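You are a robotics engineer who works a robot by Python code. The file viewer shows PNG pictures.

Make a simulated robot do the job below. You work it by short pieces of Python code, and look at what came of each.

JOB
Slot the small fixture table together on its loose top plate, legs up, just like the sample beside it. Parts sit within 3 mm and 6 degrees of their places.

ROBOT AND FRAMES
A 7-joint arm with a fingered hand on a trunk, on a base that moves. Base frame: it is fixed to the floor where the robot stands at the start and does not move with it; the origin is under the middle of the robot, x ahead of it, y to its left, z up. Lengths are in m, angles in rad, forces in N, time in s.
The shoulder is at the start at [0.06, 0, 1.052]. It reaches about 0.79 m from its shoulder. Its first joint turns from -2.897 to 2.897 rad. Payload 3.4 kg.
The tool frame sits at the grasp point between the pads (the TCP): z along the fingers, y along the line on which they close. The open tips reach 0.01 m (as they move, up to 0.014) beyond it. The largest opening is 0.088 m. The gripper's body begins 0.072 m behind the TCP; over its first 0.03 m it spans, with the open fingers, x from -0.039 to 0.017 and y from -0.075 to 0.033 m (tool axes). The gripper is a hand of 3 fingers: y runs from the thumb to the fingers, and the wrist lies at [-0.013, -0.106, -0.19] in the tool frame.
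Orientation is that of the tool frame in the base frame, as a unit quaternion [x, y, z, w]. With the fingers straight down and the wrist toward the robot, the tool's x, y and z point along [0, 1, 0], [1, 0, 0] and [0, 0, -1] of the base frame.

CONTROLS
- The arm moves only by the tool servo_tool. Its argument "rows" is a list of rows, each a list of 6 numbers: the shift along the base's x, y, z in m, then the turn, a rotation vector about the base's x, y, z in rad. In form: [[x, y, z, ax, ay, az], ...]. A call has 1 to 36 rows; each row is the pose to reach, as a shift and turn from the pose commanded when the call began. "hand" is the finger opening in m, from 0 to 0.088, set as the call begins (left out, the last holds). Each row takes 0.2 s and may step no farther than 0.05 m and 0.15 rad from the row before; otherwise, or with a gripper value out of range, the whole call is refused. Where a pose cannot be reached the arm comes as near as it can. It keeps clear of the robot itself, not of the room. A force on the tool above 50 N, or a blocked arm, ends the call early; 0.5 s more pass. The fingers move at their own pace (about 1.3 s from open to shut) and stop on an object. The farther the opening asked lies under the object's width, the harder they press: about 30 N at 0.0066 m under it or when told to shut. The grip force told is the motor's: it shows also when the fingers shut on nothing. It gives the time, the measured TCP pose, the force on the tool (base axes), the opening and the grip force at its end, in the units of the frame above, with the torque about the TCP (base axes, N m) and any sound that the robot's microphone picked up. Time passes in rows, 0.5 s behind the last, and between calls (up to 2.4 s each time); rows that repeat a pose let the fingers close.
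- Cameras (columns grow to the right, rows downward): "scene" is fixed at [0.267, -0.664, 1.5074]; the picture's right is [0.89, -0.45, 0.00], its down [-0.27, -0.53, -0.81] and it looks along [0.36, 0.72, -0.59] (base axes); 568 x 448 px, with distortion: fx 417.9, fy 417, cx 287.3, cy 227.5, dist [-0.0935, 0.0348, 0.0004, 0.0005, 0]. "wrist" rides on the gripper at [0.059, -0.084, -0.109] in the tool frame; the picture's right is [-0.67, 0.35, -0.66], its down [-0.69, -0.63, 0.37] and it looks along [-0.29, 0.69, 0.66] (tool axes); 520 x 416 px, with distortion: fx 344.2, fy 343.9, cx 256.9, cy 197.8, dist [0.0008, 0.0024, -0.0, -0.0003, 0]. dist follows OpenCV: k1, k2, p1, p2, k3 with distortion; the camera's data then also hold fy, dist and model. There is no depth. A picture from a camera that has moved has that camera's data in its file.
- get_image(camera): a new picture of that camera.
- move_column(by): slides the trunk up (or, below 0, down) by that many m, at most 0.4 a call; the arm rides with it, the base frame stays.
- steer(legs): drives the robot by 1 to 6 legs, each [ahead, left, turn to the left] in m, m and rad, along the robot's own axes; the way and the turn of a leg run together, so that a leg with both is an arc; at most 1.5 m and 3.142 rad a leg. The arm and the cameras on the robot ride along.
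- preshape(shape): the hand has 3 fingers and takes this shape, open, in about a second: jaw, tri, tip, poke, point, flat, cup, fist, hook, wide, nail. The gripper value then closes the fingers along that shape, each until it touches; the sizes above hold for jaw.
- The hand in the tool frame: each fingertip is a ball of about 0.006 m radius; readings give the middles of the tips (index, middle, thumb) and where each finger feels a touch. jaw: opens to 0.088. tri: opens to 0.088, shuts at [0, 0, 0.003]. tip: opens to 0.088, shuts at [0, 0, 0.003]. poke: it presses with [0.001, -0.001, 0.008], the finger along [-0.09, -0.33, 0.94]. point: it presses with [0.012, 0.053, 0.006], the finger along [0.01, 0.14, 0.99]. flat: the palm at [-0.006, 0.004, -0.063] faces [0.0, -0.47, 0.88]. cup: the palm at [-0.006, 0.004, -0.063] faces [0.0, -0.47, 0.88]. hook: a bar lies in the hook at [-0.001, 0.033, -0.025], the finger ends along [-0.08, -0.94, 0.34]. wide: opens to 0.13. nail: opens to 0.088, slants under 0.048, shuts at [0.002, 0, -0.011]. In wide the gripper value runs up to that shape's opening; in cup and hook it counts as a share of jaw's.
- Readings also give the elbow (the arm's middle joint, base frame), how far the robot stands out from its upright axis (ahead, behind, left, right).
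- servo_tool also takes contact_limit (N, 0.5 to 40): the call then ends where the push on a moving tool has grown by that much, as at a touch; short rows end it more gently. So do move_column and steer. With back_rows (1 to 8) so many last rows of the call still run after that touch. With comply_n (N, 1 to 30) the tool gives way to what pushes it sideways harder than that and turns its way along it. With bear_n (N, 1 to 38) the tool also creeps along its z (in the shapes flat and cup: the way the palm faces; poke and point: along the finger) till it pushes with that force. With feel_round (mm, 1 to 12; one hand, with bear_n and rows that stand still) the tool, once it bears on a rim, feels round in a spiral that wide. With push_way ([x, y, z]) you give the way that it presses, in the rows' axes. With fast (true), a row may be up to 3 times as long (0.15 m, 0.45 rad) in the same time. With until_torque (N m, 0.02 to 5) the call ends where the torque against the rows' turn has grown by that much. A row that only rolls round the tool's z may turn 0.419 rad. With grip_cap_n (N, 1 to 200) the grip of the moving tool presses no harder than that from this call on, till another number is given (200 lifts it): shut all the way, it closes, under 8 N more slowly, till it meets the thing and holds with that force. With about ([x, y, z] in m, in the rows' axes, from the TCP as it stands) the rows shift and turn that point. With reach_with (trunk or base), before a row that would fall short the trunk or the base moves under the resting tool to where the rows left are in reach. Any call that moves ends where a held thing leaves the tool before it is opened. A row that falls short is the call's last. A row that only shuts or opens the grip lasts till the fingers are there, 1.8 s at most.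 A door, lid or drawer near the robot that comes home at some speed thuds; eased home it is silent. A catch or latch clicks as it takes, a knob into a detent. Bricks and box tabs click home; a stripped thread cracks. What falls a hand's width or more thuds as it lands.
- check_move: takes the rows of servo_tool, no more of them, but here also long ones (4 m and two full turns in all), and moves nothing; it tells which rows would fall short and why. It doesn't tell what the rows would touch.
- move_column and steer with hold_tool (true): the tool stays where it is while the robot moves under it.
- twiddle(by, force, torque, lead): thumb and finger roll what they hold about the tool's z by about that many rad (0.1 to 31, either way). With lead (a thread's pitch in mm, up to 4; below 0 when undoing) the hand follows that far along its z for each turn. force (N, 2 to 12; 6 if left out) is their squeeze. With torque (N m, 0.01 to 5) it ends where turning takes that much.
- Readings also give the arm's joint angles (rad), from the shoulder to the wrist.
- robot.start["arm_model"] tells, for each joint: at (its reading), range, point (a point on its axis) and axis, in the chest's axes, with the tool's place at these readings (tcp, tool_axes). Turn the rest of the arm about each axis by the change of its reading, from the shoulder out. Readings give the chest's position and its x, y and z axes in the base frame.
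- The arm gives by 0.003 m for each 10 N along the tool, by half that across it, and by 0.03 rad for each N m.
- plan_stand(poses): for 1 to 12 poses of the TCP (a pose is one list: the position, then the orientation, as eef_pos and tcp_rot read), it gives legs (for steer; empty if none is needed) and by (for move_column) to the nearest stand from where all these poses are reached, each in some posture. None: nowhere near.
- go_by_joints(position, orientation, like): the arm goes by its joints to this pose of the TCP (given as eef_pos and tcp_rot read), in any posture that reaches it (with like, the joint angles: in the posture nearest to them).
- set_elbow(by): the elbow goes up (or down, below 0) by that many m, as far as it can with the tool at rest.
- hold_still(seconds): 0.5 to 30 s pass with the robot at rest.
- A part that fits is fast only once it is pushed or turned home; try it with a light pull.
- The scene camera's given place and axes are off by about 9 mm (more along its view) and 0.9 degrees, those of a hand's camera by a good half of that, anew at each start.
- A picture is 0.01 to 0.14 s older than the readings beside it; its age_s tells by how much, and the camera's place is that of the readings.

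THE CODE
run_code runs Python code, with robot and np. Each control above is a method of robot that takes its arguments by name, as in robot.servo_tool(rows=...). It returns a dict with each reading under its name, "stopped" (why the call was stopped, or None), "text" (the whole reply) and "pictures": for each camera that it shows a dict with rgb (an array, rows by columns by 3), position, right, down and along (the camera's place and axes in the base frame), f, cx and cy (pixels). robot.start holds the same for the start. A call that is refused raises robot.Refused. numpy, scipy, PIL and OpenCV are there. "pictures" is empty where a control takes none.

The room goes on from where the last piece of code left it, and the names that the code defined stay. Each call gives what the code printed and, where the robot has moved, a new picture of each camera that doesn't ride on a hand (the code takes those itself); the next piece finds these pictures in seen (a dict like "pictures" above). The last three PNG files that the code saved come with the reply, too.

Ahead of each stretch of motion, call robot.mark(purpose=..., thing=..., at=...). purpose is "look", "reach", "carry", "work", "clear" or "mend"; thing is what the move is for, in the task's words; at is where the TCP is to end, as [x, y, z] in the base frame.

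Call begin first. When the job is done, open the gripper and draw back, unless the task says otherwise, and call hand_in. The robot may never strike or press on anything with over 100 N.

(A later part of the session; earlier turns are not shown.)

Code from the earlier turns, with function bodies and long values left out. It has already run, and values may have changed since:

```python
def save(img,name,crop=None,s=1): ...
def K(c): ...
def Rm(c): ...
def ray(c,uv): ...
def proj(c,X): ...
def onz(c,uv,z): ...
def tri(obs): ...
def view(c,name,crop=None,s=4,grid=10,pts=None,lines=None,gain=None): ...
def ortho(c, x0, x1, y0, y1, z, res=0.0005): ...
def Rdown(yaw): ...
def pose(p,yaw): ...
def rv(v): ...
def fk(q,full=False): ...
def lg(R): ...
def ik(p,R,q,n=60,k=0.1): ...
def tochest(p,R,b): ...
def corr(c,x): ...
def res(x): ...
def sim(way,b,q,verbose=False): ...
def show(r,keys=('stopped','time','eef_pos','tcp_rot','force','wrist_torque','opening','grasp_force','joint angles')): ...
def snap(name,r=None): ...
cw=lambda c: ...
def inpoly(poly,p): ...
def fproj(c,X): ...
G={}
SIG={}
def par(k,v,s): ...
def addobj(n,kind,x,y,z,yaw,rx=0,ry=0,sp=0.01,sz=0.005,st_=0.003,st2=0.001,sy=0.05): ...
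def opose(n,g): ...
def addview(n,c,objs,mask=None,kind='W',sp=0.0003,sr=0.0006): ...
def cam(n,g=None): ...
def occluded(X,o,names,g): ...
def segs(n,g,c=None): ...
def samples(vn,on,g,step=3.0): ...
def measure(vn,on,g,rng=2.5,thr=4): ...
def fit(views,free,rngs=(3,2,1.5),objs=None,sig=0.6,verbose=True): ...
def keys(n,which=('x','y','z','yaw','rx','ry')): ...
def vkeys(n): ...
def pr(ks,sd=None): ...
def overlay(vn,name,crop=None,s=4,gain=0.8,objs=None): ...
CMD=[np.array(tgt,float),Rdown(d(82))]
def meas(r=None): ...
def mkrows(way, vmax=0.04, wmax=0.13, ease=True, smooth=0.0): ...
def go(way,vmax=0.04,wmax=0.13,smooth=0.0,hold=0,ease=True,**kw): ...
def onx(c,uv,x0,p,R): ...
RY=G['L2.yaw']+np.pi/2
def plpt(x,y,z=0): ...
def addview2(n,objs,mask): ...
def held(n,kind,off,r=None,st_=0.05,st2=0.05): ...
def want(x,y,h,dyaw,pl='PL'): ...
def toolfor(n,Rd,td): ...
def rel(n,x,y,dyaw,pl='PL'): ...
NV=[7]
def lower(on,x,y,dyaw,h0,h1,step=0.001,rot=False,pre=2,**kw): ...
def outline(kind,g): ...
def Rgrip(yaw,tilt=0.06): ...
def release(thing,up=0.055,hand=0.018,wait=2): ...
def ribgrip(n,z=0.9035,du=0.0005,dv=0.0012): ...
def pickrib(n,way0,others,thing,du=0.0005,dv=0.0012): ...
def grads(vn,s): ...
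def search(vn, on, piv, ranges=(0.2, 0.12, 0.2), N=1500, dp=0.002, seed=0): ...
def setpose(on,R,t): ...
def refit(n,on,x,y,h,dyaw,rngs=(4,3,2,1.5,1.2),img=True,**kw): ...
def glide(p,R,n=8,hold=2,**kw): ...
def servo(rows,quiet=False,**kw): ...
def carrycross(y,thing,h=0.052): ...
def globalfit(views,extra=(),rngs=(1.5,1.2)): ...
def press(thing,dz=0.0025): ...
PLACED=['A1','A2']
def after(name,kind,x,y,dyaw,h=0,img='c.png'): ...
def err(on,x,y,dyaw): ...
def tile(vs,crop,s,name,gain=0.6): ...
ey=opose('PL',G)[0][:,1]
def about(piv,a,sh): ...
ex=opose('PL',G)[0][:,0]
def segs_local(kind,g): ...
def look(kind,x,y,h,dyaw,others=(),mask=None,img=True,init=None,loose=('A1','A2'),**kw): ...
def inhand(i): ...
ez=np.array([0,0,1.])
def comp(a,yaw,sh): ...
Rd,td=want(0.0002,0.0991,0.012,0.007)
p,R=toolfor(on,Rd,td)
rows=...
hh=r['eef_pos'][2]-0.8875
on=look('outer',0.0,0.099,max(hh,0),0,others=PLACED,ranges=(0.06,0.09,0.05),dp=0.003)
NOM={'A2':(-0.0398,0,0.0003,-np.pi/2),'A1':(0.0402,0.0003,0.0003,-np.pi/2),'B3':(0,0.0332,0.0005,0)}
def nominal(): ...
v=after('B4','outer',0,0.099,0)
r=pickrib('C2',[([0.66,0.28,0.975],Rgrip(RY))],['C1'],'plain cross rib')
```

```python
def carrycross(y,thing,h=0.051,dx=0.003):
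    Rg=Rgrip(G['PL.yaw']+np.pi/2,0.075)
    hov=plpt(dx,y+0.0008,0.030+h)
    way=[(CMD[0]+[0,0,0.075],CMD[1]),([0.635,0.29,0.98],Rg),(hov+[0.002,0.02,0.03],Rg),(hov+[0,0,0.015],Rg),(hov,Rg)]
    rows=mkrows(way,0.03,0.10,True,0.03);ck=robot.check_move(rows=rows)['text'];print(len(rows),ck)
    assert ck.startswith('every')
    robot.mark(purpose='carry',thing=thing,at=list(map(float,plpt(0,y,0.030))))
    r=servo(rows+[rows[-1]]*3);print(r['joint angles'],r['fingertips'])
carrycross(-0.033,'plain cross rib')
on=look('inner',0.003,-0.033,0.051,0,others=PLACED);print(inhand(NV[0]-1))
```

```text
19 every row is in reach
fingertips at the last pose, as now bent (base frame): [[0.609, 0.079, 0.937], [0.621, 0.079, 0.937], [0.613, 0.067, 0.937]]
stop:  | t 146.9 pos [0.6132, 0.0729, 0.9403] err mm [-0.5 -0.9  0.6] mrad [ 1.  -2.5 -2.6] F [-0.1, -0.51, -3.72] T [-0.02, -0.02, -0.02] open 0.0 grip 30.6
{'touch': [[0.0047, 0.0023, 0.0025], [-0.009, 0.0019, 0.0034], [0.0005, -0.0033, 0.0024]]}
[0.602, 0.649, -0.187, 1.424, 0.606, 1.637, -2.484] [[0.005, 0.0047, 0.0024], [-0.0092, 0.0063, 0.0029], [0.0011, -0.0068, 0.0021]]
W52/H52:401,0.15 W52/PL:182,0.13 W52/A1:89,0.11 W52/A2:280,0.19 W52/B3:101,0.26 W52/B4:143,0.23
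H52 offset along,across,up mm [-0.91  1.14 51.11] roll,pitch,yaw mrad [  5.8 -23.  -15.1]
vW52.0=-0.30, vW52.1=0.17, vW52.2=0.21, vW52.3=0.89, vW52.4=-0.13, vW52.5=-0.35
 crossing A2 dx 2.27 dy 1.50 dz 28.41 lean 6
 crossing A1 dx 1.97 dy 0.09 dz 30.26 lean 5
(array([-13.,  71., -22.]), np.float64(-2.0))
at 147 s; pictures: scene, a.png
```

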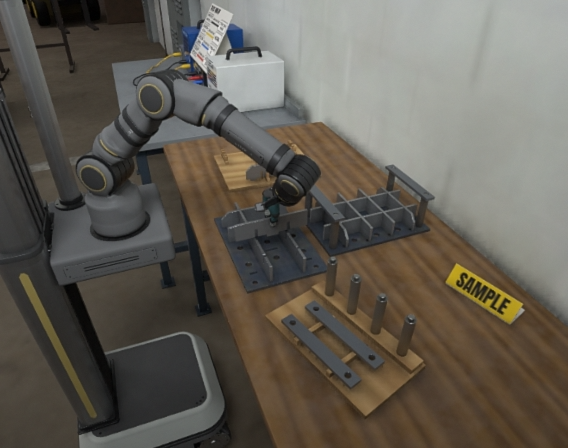

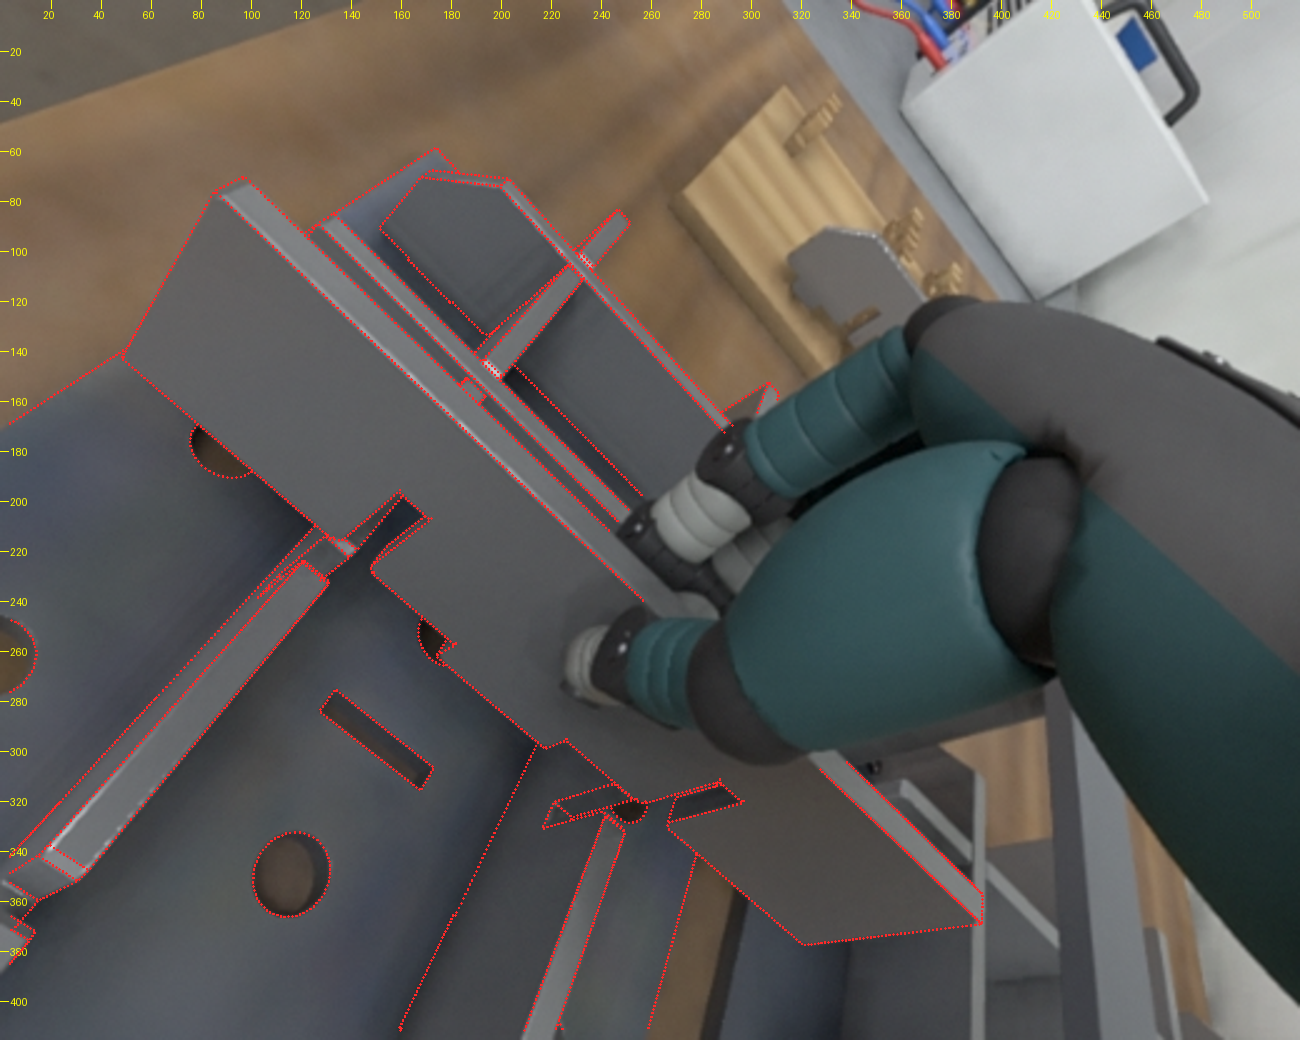

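```python
def cross(on,y):
    Rh,th=opose(on,G);Rp,tp=want(0,0,0,0);out=[]
    for o,s in(('A2',-1),('A1',1)):
        Ra,ta=opose(o,G);yy=np.round(y/0.033)*G['p']/2
        fl=Rp.T@((Rh@[s*G['q'],0,0]+th)-(Ra@[-yy,0,0.0215]+ta));ce=Rp.T@((Rh@[s*G['q'],0,0.011]+th)-(Ra@[-yy,0,0.0435]+ta))
        out.append([fl[0],ce[1],fl[2]])
    return np.array(out)
def corrv(on,y,dx,dz,dy=-0.0002,kp=0.5,kr=0.5,kyaw=1.0):
    # shift and turn of the tool that brings the rib's foot to dx, dy, dz at the crossings
    c=cross(on,y);Rh,th=opose(on,G);Rp,_=want(0,0,0,0);a0=lg(Rp.T@Rh)
    a=Rp@np.array([-kr*(a0[0]-0.005),-kp*a0[1],-kyaw*(c[1,1]-c[0,1])/0.08])
    sh=Rp@(np.array([dx,dy,dz])-c.mean(0))
    return np.r_[th+sh+rv(a)@(CMD[0]-th)-CMD[0],a]
def L(x): return list(map(float,x))
Y=-0.033
v=corrv(on,Y,0.003,0.0248)
r=servo([L(v*f) for f in(0.2,0.55,0.85,1,1,1)])
on=look('inner',0.003,Y,0.046,0,others=PLACED,ranges=(0.05,0.05,0.12),img=False);print(inhand(NV[0]-1))
def dip(on,y,kind):
    c=cross(on,y)
    assert np.abs(c[:,1]).max()<0.002 and c[:,2].min()>0.023,c
    v=corrv(on,y,c[:,0].mean(),c[:,2].mean(),kp=0,kr=0);D=c[:,2].max()-0.0195
    r=servo([L(v*f-[0,0,z*D,0,0,0]) for f,z in((0.6,0),(1,0),(1,0.08),(1,0.2),(1,0.38),(1,0.56),(1,0.76),(1,1),(1,1),(1,1))])
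    on=look(kind,0.003,y,0.041,0,others=PLACED,ranges=(0.06,0.08,0.1),dp=0.003);print(inhand(NV[0]-1));return on
on=dip(on,Y,'inner')
```

```text
stop:  | t 148.2 pos [0.6124, 0.0731, 0.935] err mm [-2.5  0.4 -0.1] mrad [-3.3 -4.5 -3.9] F [-0.09, -0.08, -3.71] T [0.0, -0.01, -0.03] open 0.0 grip 30.3
{'touch': [[0.0051, 0.0019, 0.0037], [-0.0093, 0.002, 0.0034], [0.0019, -0.0034, 0.003]]}
W53/H53:402,0.15 W53/PL:181,0.14 W53/A1:82,0.10 W53/A2:282,0.21 W53/B3:102,0.27 W53/B4:135,0.26
H53 offset along,across,up mm [-0.79  0.31 45.79] roll,pitch,yaw mrad [  2.2 -12.6   2.9]
vW53.0=0.41, vW53.1=0.04, vW53.2=-0.55, vW53.3=-0.38, vW53.4=0.12, vW53.5=1.23
 crossing A2 dx 2.32 dy 0.20 dz 23.47 lean 6
 crossing A1 dx 2.07 dy -0.38 dz 24.46 lean 3
(array([-13.,  71., -22.]), np.float64(15.0))
stop:  | t 150.3 pos [0.6156, 0.0724, 0.931] err mm [ 0.8 -0.1  0.8] mrad [ 1.   3.1 -2.9] F [-0.31, 0.21, -3.96] T [0.0, -0.02, -0.04] open 0.0 grip 30.2
{'touch': [[0.0051, 0.002, 0.0034], [-0.0092, 0.0021, 0.003], [0.0007, -0.0032, 0.0032]]}
W54/H54:389,0.16 W54/PL:172,0.10 W54/A1:92,0.10 W54/A2:290,0.24 W54/B3:104,0.27 W54/B4:136,0.25
H54 offset along,across,up mm [-0.29  0.   41.73] roll,pitch,yaw mrad [ 8.9 -1.6  7.3]
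vW54.0=0.13, vW54.1=-0.14, vW54.2=-0.26, vW54.3=0.74, vW54.4=-0.25, vW54.5=0.36
 crossing A2 dx 2.79 dy -0.50 dz 19.87 lean 6
 crossing A1 dx 2.61 dy -0.48 dz 19.98 lean 3
(array([-16.,  68., -20.]), np.float64(22.0))
at 150 s; pictures: scene, a.png
```

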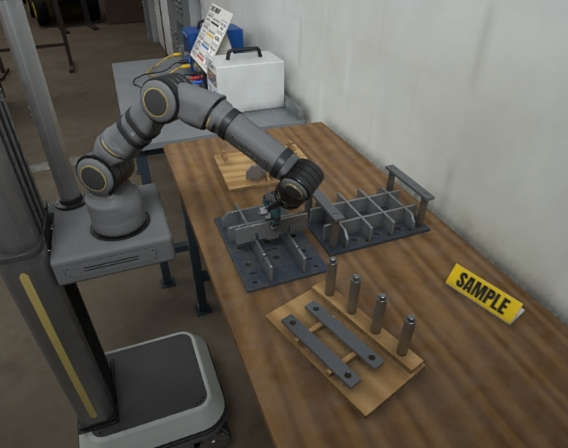

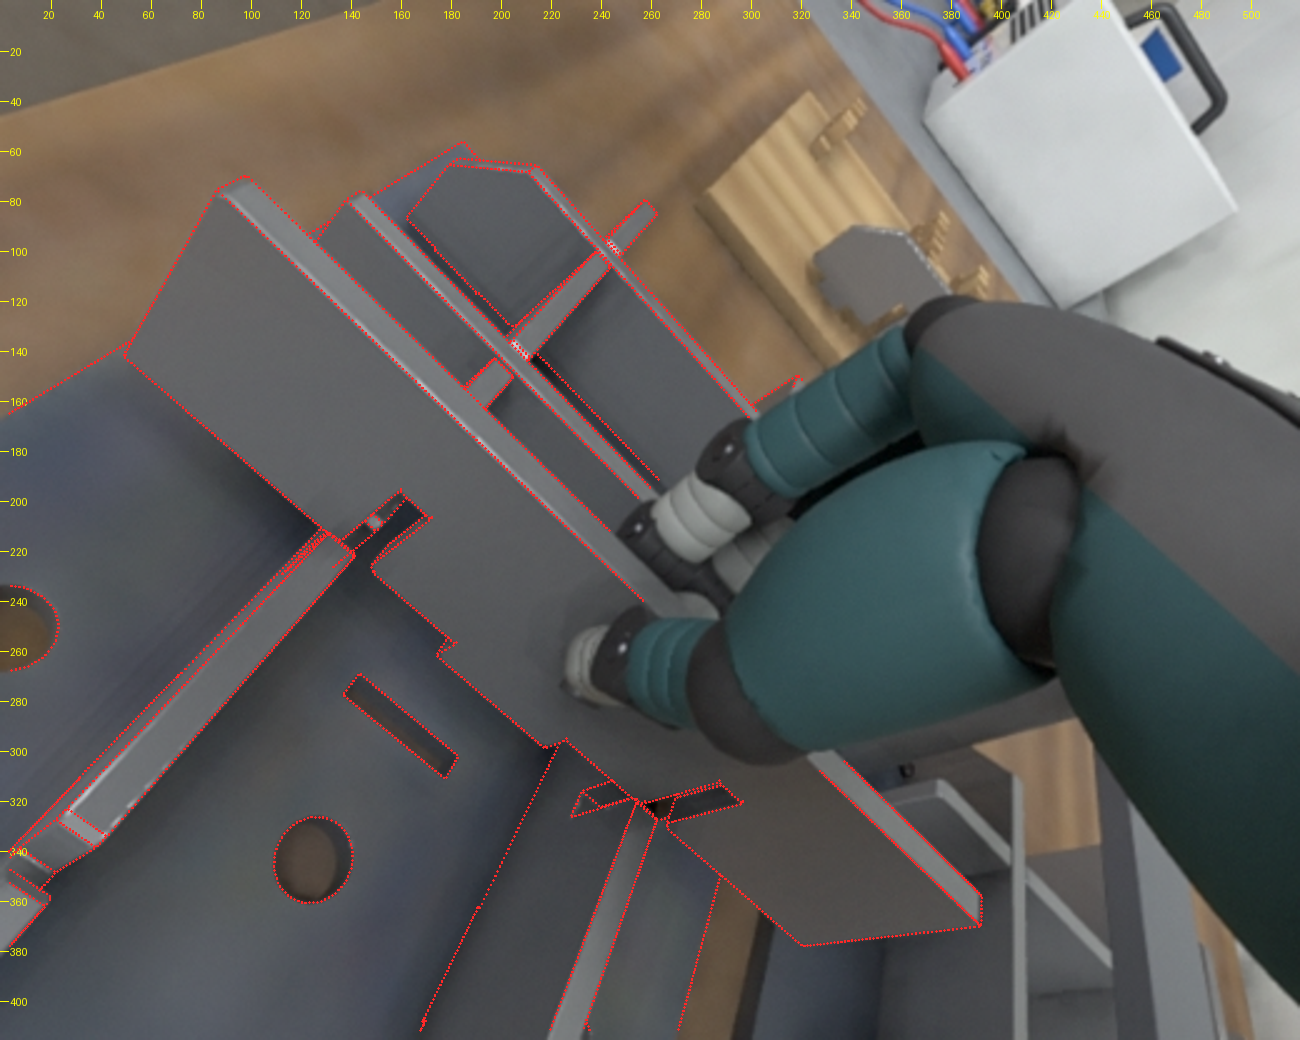

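```python
def tofloor(on,y,kind):
    v=corrv(on,y,0.0009,0.0024,dy=-0.00025,kp=0.7,kr=0,kyaw=0)
    r=servo([L(v*f) for f in(0.08,0.2,0.35,0.5,0.65,0.8,0.92,1,1,1)])
    on=look(kind,0.001,y,0.024,0,others=PLACED,ranges=(0.06,0.06,0.05),dp=0.003);print(inhand(NV[0]-1));return on
on=tofloor(on,Y,'inner')
```

```text
stop:  | t 152.4 pos [0.6146, 0.073, 0.9109] err mm [ 1.5  0.2 -1.7] mrad [ 0.9  2.  -2.9] F [0.3, 0.05, -3.81] T [0.01, -0.02, -0.04] open 0.0 grip 29.9
{'touch': [[0.0053, 0.0013, 0.0025], [-0.0091, 0.0017, 0.0024], [0.0005, -0.0037, 0.0031]]}
W55/H55:346,0.15 W55/PL:171,0.16 W55/A1:73,0.07 W55/A2:327,0.22 W55/B3:111,0.23 W55/B4:110,0.27
H55 offset along,across,up mm [ 1.29  0.54 22.91] roll,pitch,yaw mrad [ 4.7 -4.3  5.5]
vW55.0=0.17, vW55.1=0.17, vW55.2=-0.18, vW55.3=0.02, vW55.4=-0.38, vW55.5=0.04
 crossing A2 dx 2.36 dy 0.13 dz 0.93 lean 7
 crossing A1 dx 2.14 dy 0.16 dz 1.28 lean 2
(array([-18.,  71., -23.]), np.float64(22.0))
at 152 s; pictures: scene, a.png
```

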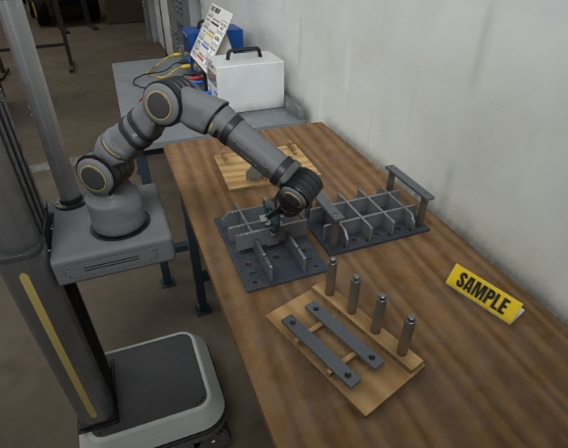

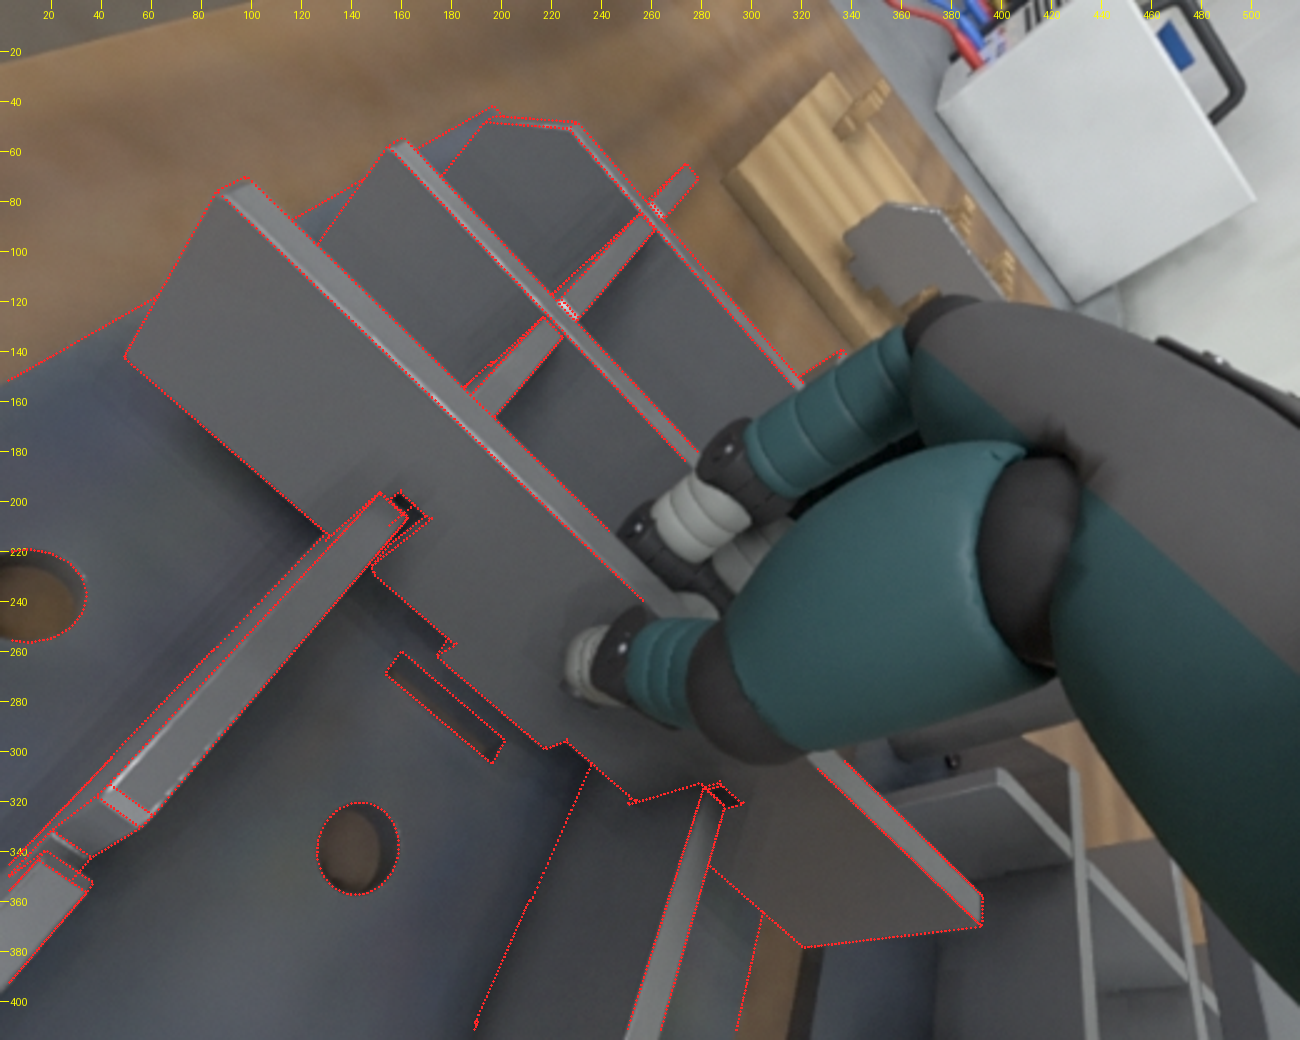

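```python
v=corrv(on,Y,0.0,0.0012,dy=-0.00015,kp=0,kr=0,kyaw=0)
r=servo([L(v*f) for f in(0.35,0.7,1,1,1)])
on=look('inner',0.0,Y,0.023,0,others=PLACED,ranges=(0.05,0.05,0.05),dp=0.002);print(inhand(NV[0]-1))
```

```text
stop:  | t 153.5 pos [0.6103, 0.0722, 0.9112] err mm [-0.5 -0.5 -1.5] mrad [ 0.9  1.9 -0.9] F [0.07, 0.21, -3.59] T [0.01, -0.02, 0.0] open 0.0 grip 30.3
{'touch': [[0.0046, 0.0025, 0.0034], [-0.0094, 0.0019, 0.0034], [0.0005, -0.0035, 0.0032]]}
W56/H56:343,0.14 W56/PL:165,0.12 W56/A1:69,0.11 W56/A2:355,0.24 W56/B3:102,0.24 W56/B4:107,0.28
H56 offset along,across,up mm [-1.060e+00 -1.000e-02  2.312e+01] roll,pitch,yaw mrad [ 9.8 -6.6  3.7]
vW56.0=-0.00, vW56.1=0.26, vW56.2=-0.08, vW56.3=-0.16, vW56.4=-0.35, vW56.5=1.21
 crossing A2 dx -1.03 dy -0.44 dz 1.05 lean 7
 crossing A1 dx -1.27 dy -0.54 dz 1.57 lean 0
(array([-19.,  66., -25.]), np.float64(22.0))
at 154 s; pictures: scene, a.png
```

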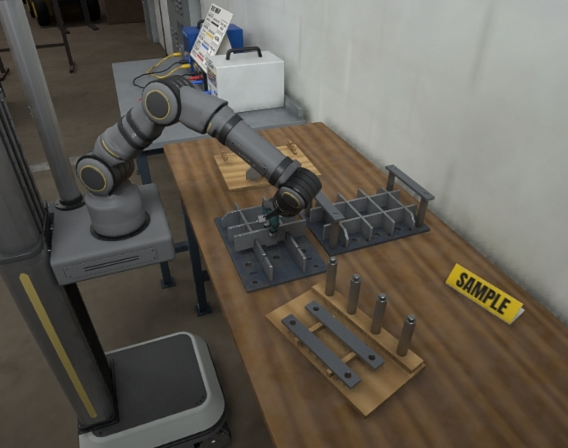

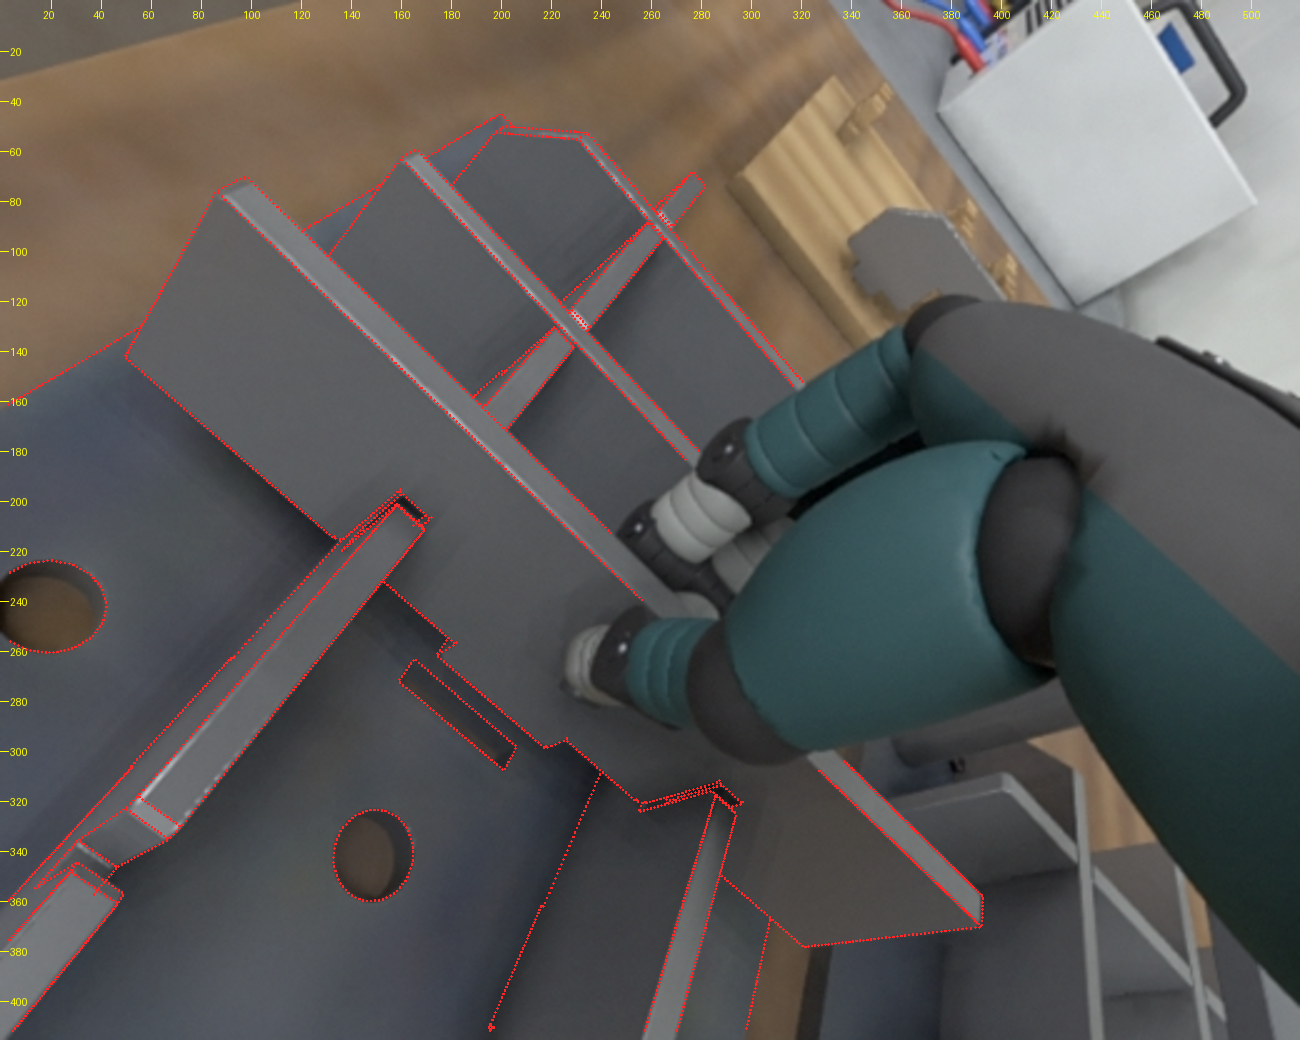

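```python
v=np.r_[ex*0.0006+ey*0.00015-ez*0.0004,0,0,0]
r=servo([L(v*f) for f in(0.5,1,1,1)])
on=look('inner',0.0,Y,0.023,0,others=PLACED,ranges=(0.05,0.05,0.05),dp=0.002,img=False);print(inhand(NV[0]-1))
```

```text
stop:  | t 154.4 pos [0.6105, 0.0734, 0.9116] err mm [-0.9  0.6 -0.7] mrad [ 0.9  2.  -2.9] F [-0.27, -0.42, -3.44] T [-0.03, 0.02, -0.03] open 0.0 grip 29.9
{'touch': [[0.0054, 0.0023, 0.0027], [-0.0095, 0.0009, 0.0027], [0.0005, -0.0035, 0.0028]]}
W57/H57:348,0.16 W57/PL:171,0.13 W57/A1:71,0.12 W57/A2:355,0.27 W57/B3:103,0.25 W57/B4:108,0.29
H57 offset along,across,up mm [-0.62  0.42 23.12] roll,pitch,yaw mrad [ 4.8 -8.3  5.3]
vW57.0=0.08, vW57.1=0.44, vW57.2=-0.11, vW57.3=-0.57, vW57.4=-0.08, vW57.5=1.30
 crossing A2 dx -0.53 dy 0.05 dz 0.97 lean 7
 crossing A1 dx -0.84 dy 0.09 dz 1.64 lean 1
(array([-17.,  71., -26.]), np.float64(21.0))
at 154 s; pictures: scene
```

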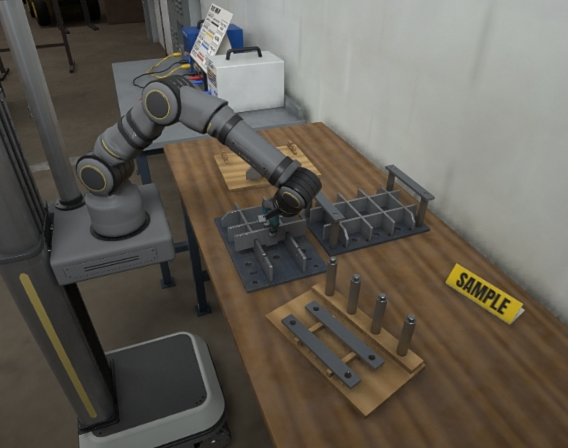

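```python
v=np.r_[ex*0.0003-ey*0.0002,0,0,0]
r=servo([L(v-[0,0,z/1000,0,0,0]) for z in(0.3,0.8,1.5,2.5,3.7,5,5,5)])
on=look('inner',0.0,Y,0.018,0,others=PLACED,ranges=(0.05,0.08,0.05),dp=0.004);print(inhand(NV[0]-1))
```

```text
stop:  | t 156.1 pos [0.6129, 0.0733, 0.9077] err mm [1.2 0.7 0.4] mrad [ 0.9  1.9 -0.9] F [-0.1, 0.08, -3.62] T [0.0, -0.03, 0.01] open 0.0 grip 30.2
{'touch': [[0.0049, 0.0014, 0.0029], [-0.0091, 0.0019, 0.0033], [0.0011, -0.0038, 0.0024]]}
W58/H58:326,0.15 W58/PL:162,0.13 W58/A1:70,0.08 W58/A2:357,0.26 W58/B3:108,0.24 W58/B4:112,0.32
H58 offset along,across,up mm [ 0.23  0.35 18.49] roll,pitch,yaw mrad [11.8  1.8  9.2]
vW58.0=-0.19, vW58.1=0.36, vW58.2=-0.25, vW58.3=0.66, vW58.4=-1.23, vW58.5=0.18
 crossing A2 dx 0.32 dy -0.32 dz -3.17 lean 10
 crossing A1 dx 0.06 dy 0.19 dz -3.36 lean 1
(array([-14.,  65., -15.]), np.float64(22.0))
at 156 s; pictures: scene, a.png
```

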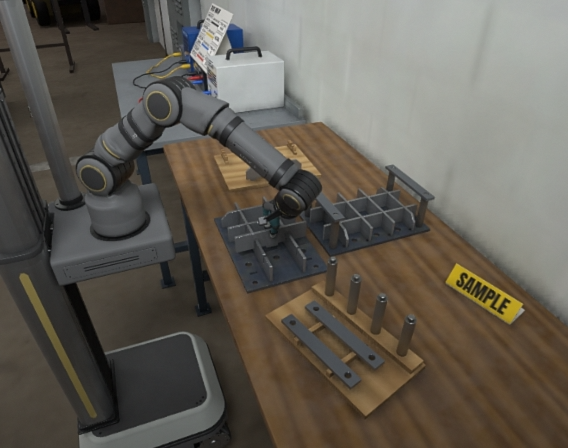

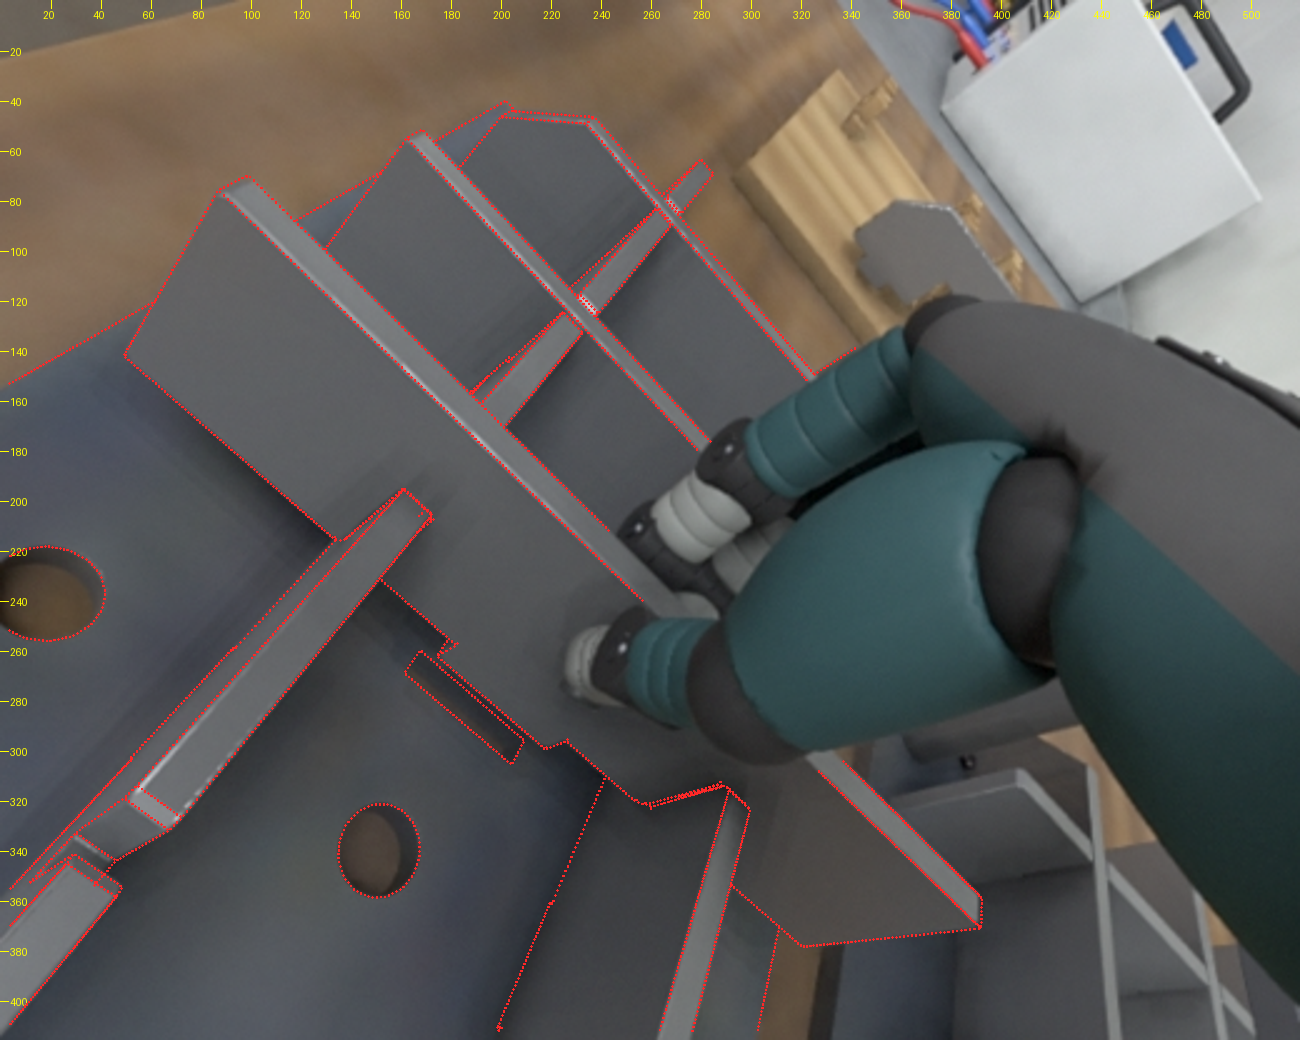

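```python
def home(on,y,kind,sh=np.zeros(3)):
    h=opose(on,G)[1][2]-G['PL.z']
    zs=list(np.arange(0.002,h+0.002,0.002))+[h+0.003]
    r=servo([L(np.r_[sh-ez*z,0,0,0]) for z in zs],contact_limit=8)
    hh=r['eef_pos'][2]-0.8885;print('h about',hh)
    return look(kind,0.0,y,max(hh,0),0,others=PLACED,ranges=(0.05,0.06,0.04),dp=0.003)
on=home(on,Y,'inner',-ex*0.0001-ey*0.0002)
```

```text
stop:  | t 158.7 pos [0.6116, 0.0724, 0.8891] err mm [-0.   0.   3.3] mrad [ 0.9  1.9 -0.9] F [0.8, -0.3, 1.9] T [-0.01, 0.0, 0.02] open 0.0 grip 29.8
{'touch': [[0.0054, 0.0017, 0.0024], [-0.0098, 0.0014, 0.003], [0.0016, -0.004, 0.0028]]}
h about 0.0006000000000000449
W59/H59:272,0.11 W59/PL:163,0.15 W59/A1:85,0.09 W59/A2:432,0.24 W59/B3:149,0.21 W59/B4:113,0.30
H59 offset along,across,up mm [ 0.14 -0.29  1.48] roll,pitch,yaw mrad [22.4 14.3 17.2]
vW59.0=0.08, vW59.1=0.45, vW59.2=0.48, vW59.3=-0.21, vW59.4=0.33, vW59.5=2.11
 crossing A2 dx 0.15 dy -1.54 dz -19.75 lean 4
 crossing A1 dx -0.18 dy -0.50 dz -20.89 lean -1
at 159 s; pictures: scene, a.png
```

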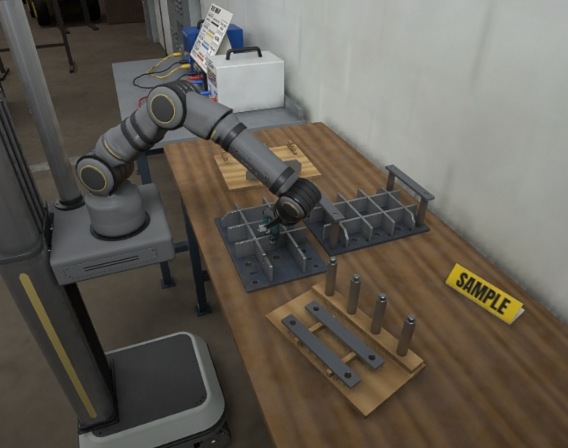

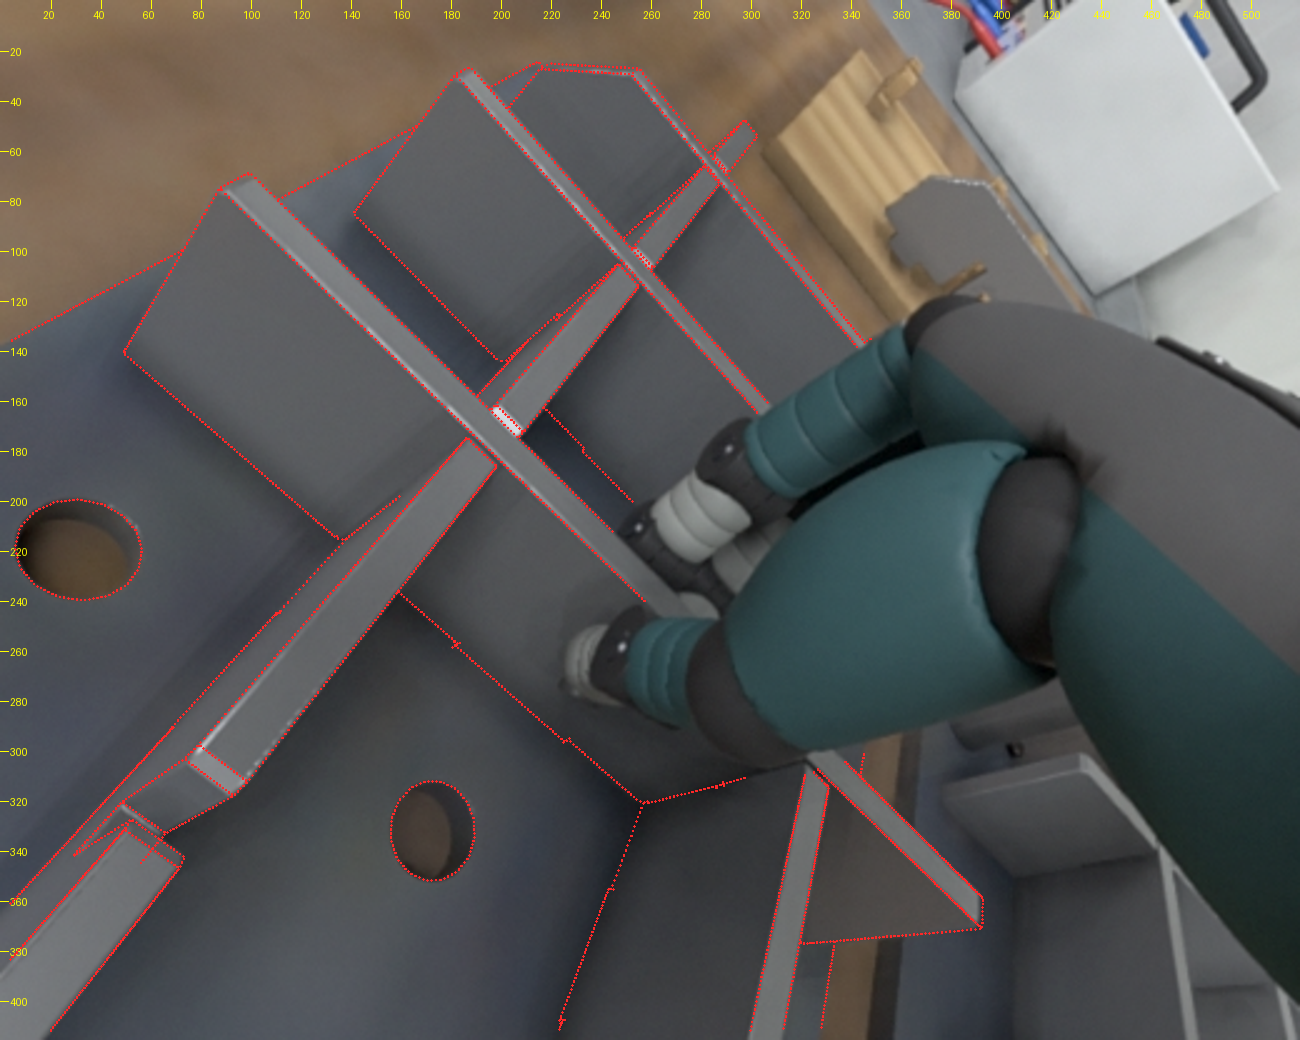

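```python
r=release('plain cross rib',wait=2)
nominal();v=after('B2','inner',0,-0.033,0);NOM['B2']=(0,-0.0329,0.0005,0)
r=pickrib('C1',[([0.635,0.16,0.99],Rgrip(RY)),([0.68,0.27,0.985],Rgrip(RY))],[],'chamfered cross rib')
print(r['fingertips'])
```

```text
stop:  | t 160.5 pos [0.6116, 0.0711, 0.9404] err mm [-0.  -1.3 -0.4] mrad [-1.1  1.9 -0.9] F [-0.2, 1.0, -0.2] T [-0.02, 0.02, 0.02] open 0.016 grip 0.1
W60/A1:70,0.17 W60/A2:342,0.25 W60/B3:123,0.30 W60/B4:118,0.41 W60/B2:247,0.12 W60/PL:149,0.24
B2 offset along,across,up mm [-0.18  0.26  0.42] roll,pitch,yaw mrad [8.6 0.8 6. ]
vW60.0=-1.16, vW60.1=1.00, vW60.2=-0.81, vW60.3=0.64, vW60.4=-0.20, vW60.5=0.48
stop:  | t 163.7 pos [0.7684, 0.3897, 0.9328] err mm [-1.6  0.9 -0.7] mrad [ 2.  -2.   0.9] F [-0.2, -0.9, -0.1] T [0.0, 0.02, 0.04] open 0.016 grip 0.0
W61/C1:282,0.25
vW61.0=0.44, vW61.1=0.19, vW61.2=-0.02, vW61.3=0.30, vW61.4=0.63, vW61.5=-0.10
stop:  | t 165.2 pos [0.7691, 0.3898, 0.9033] err mm [-0.9  1.  -0.2] mrad [ 2.  -2.   0.9] F [0.0, 0.0, 0.0] T [0.01, -0.03, 0.0] open 0.016 grip 0.0
stop:  | t 166.8 pos [0.7707, 0.3902, 0.9024] err mm [ 0.7  1.4 -1.1] mrad [ 2.  -2.   0.9] F [-0.39, -0.83, -0.02] T [-0.04, -0.03, -0.03] open 0.0006 grip 30.4
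{'touch': [[0.0053, -0.0002, 0.0028], [-0.0086, 0.0005, 0.0023], [-0.0002, -0.0056, 0.0016]]}
[[0.0047, 0.003, 0.0029], [-0.0089, 0.0044, 0.0021], [-0.0003, -0.0089, 0.0021]]
at 167 s; pictures: scene, c.png, b.png
```

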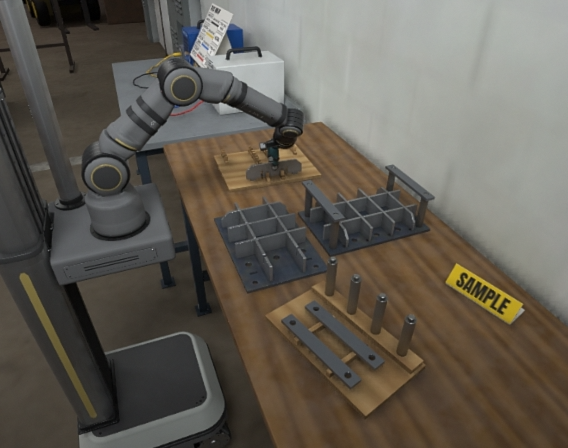

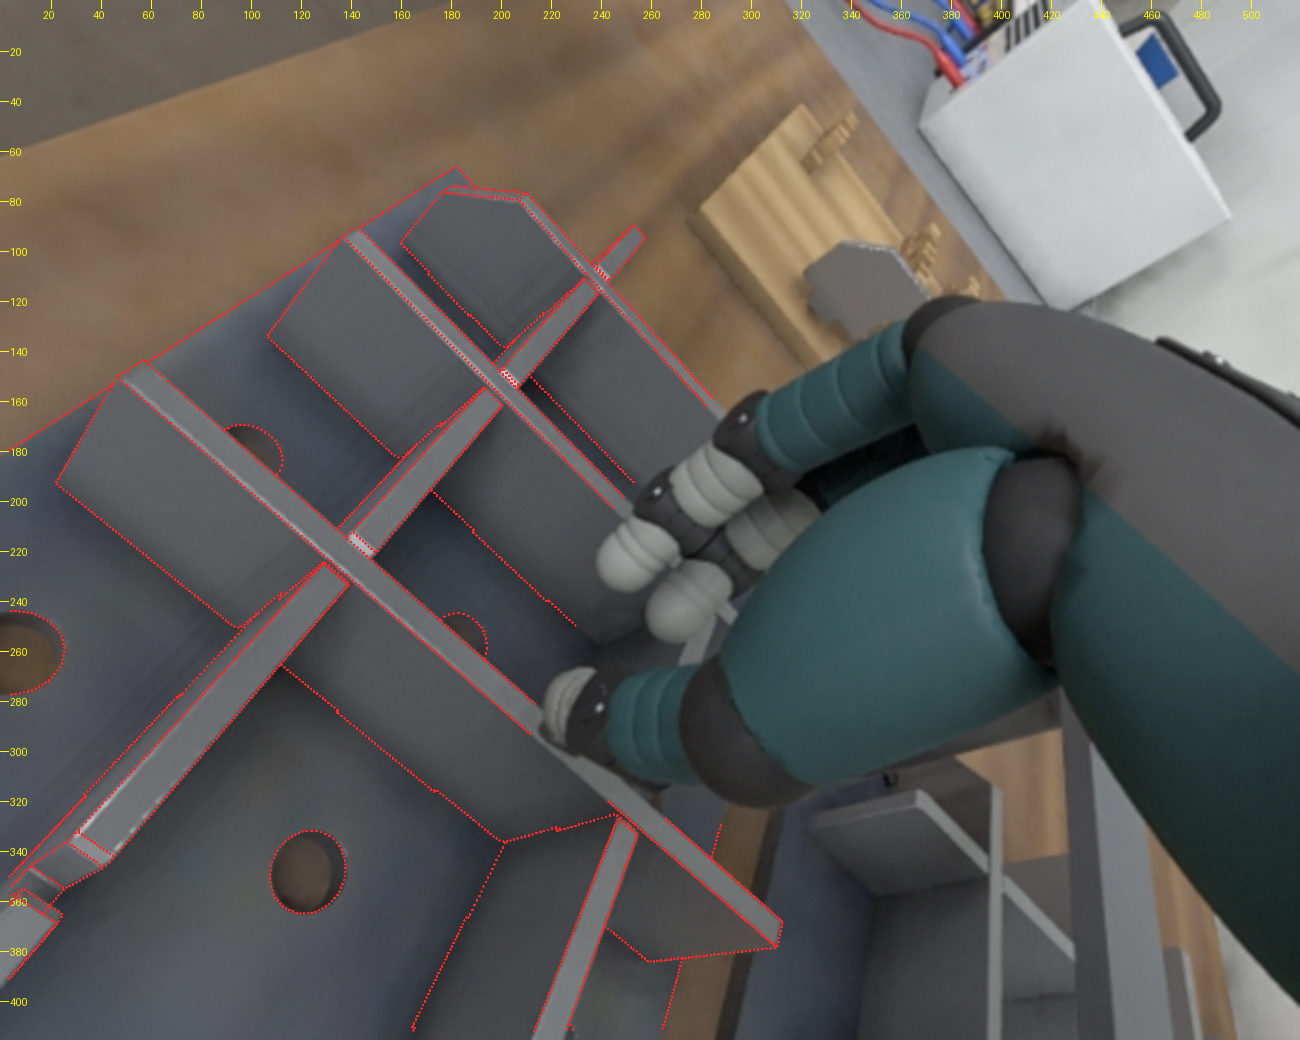

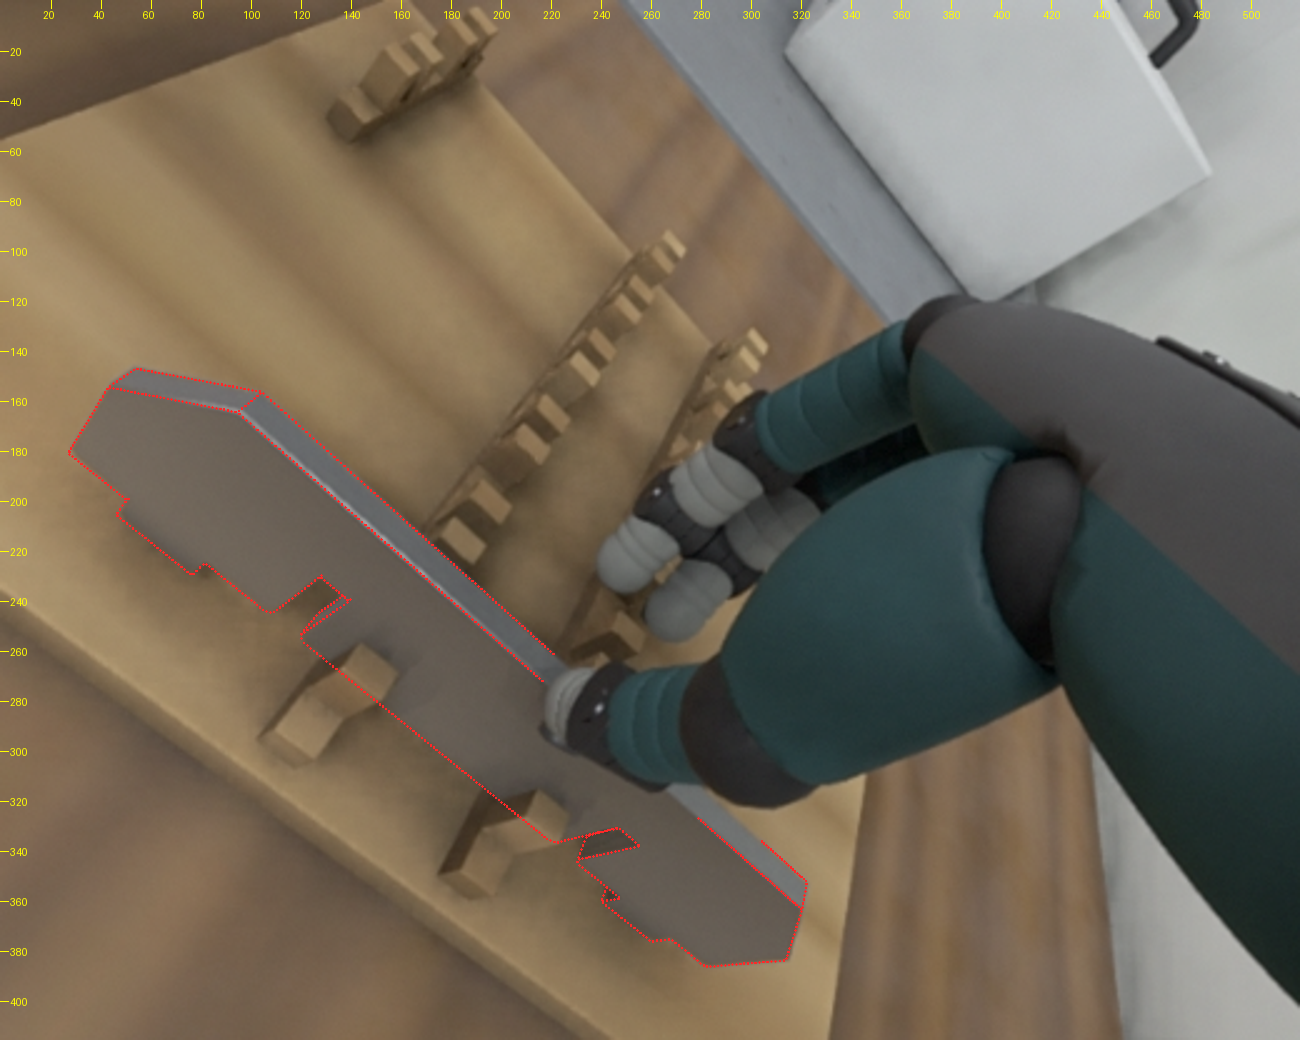

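```python
Y=-0.099
carrycross(Y,'chamfered cross rib',dx=0.002)
on=look('outer',0.002,Y,0.051,0,others=PLACED);print(inhand(NV[0]-1))
```

```text
20 every row is in reach
fingertips at the last pose, as now bent (base frame): [[0.602, 0.012, 0.937], [0.616, 0.011, 0.938], [0.605, -0.001, 0.937]]
stop:  | t 171.5 pos [0.6043, 0.0073, 0.9398] err mm [-2.4 -0.9  0.2] mrad [ 1.1 -0.5 -2.5] F [0.05, -0.16, -3.77] T [0.01, 0.01, -0.01] open 0.0006 grip 29.8
{'touch': [[0.0046, -0.0011, 0.0032], [-0.0091, 0.0023, 0.0019], [-0.0009, -0.0057, 0.0026]]}
[0.7, 0.852, -0.232, 1.096, 0.613, 1.801, -2.513] [[0.0045, 0.0018, 0.0025], [-0.008, 0.0055, 0.0029], [-0.0008, -0.009, 0.0005]]
W62/H62:368,0.18 W62/PL:180,0.13 W62/A1:113,0.14 W62/A2:236,0.16 W62/B3:141,0.20 W62/B4:109,0.27 W62/B2:107,0.29
H62 offset along,across,up mm [ 0.08 -3.54 51.57] roll,pitch,yaw mrad [-38.9  14.3 153.2]
vW62.0=0.34, vW62.1=0.08, vW62.2=-0.56, vW62.3=0.29, vW62.4=-0.14, vW62.5=0.30
 crossing A2 dx 2.69 dy -9.20 dz 30.40 lean 4
 crossing A1 dx 1.47 dy 3.01 dz 29.09 lean 5
(array([155., 116.,  27.]), np.float64(-3.0))
at 172 s; pictures: scene, a.png
```

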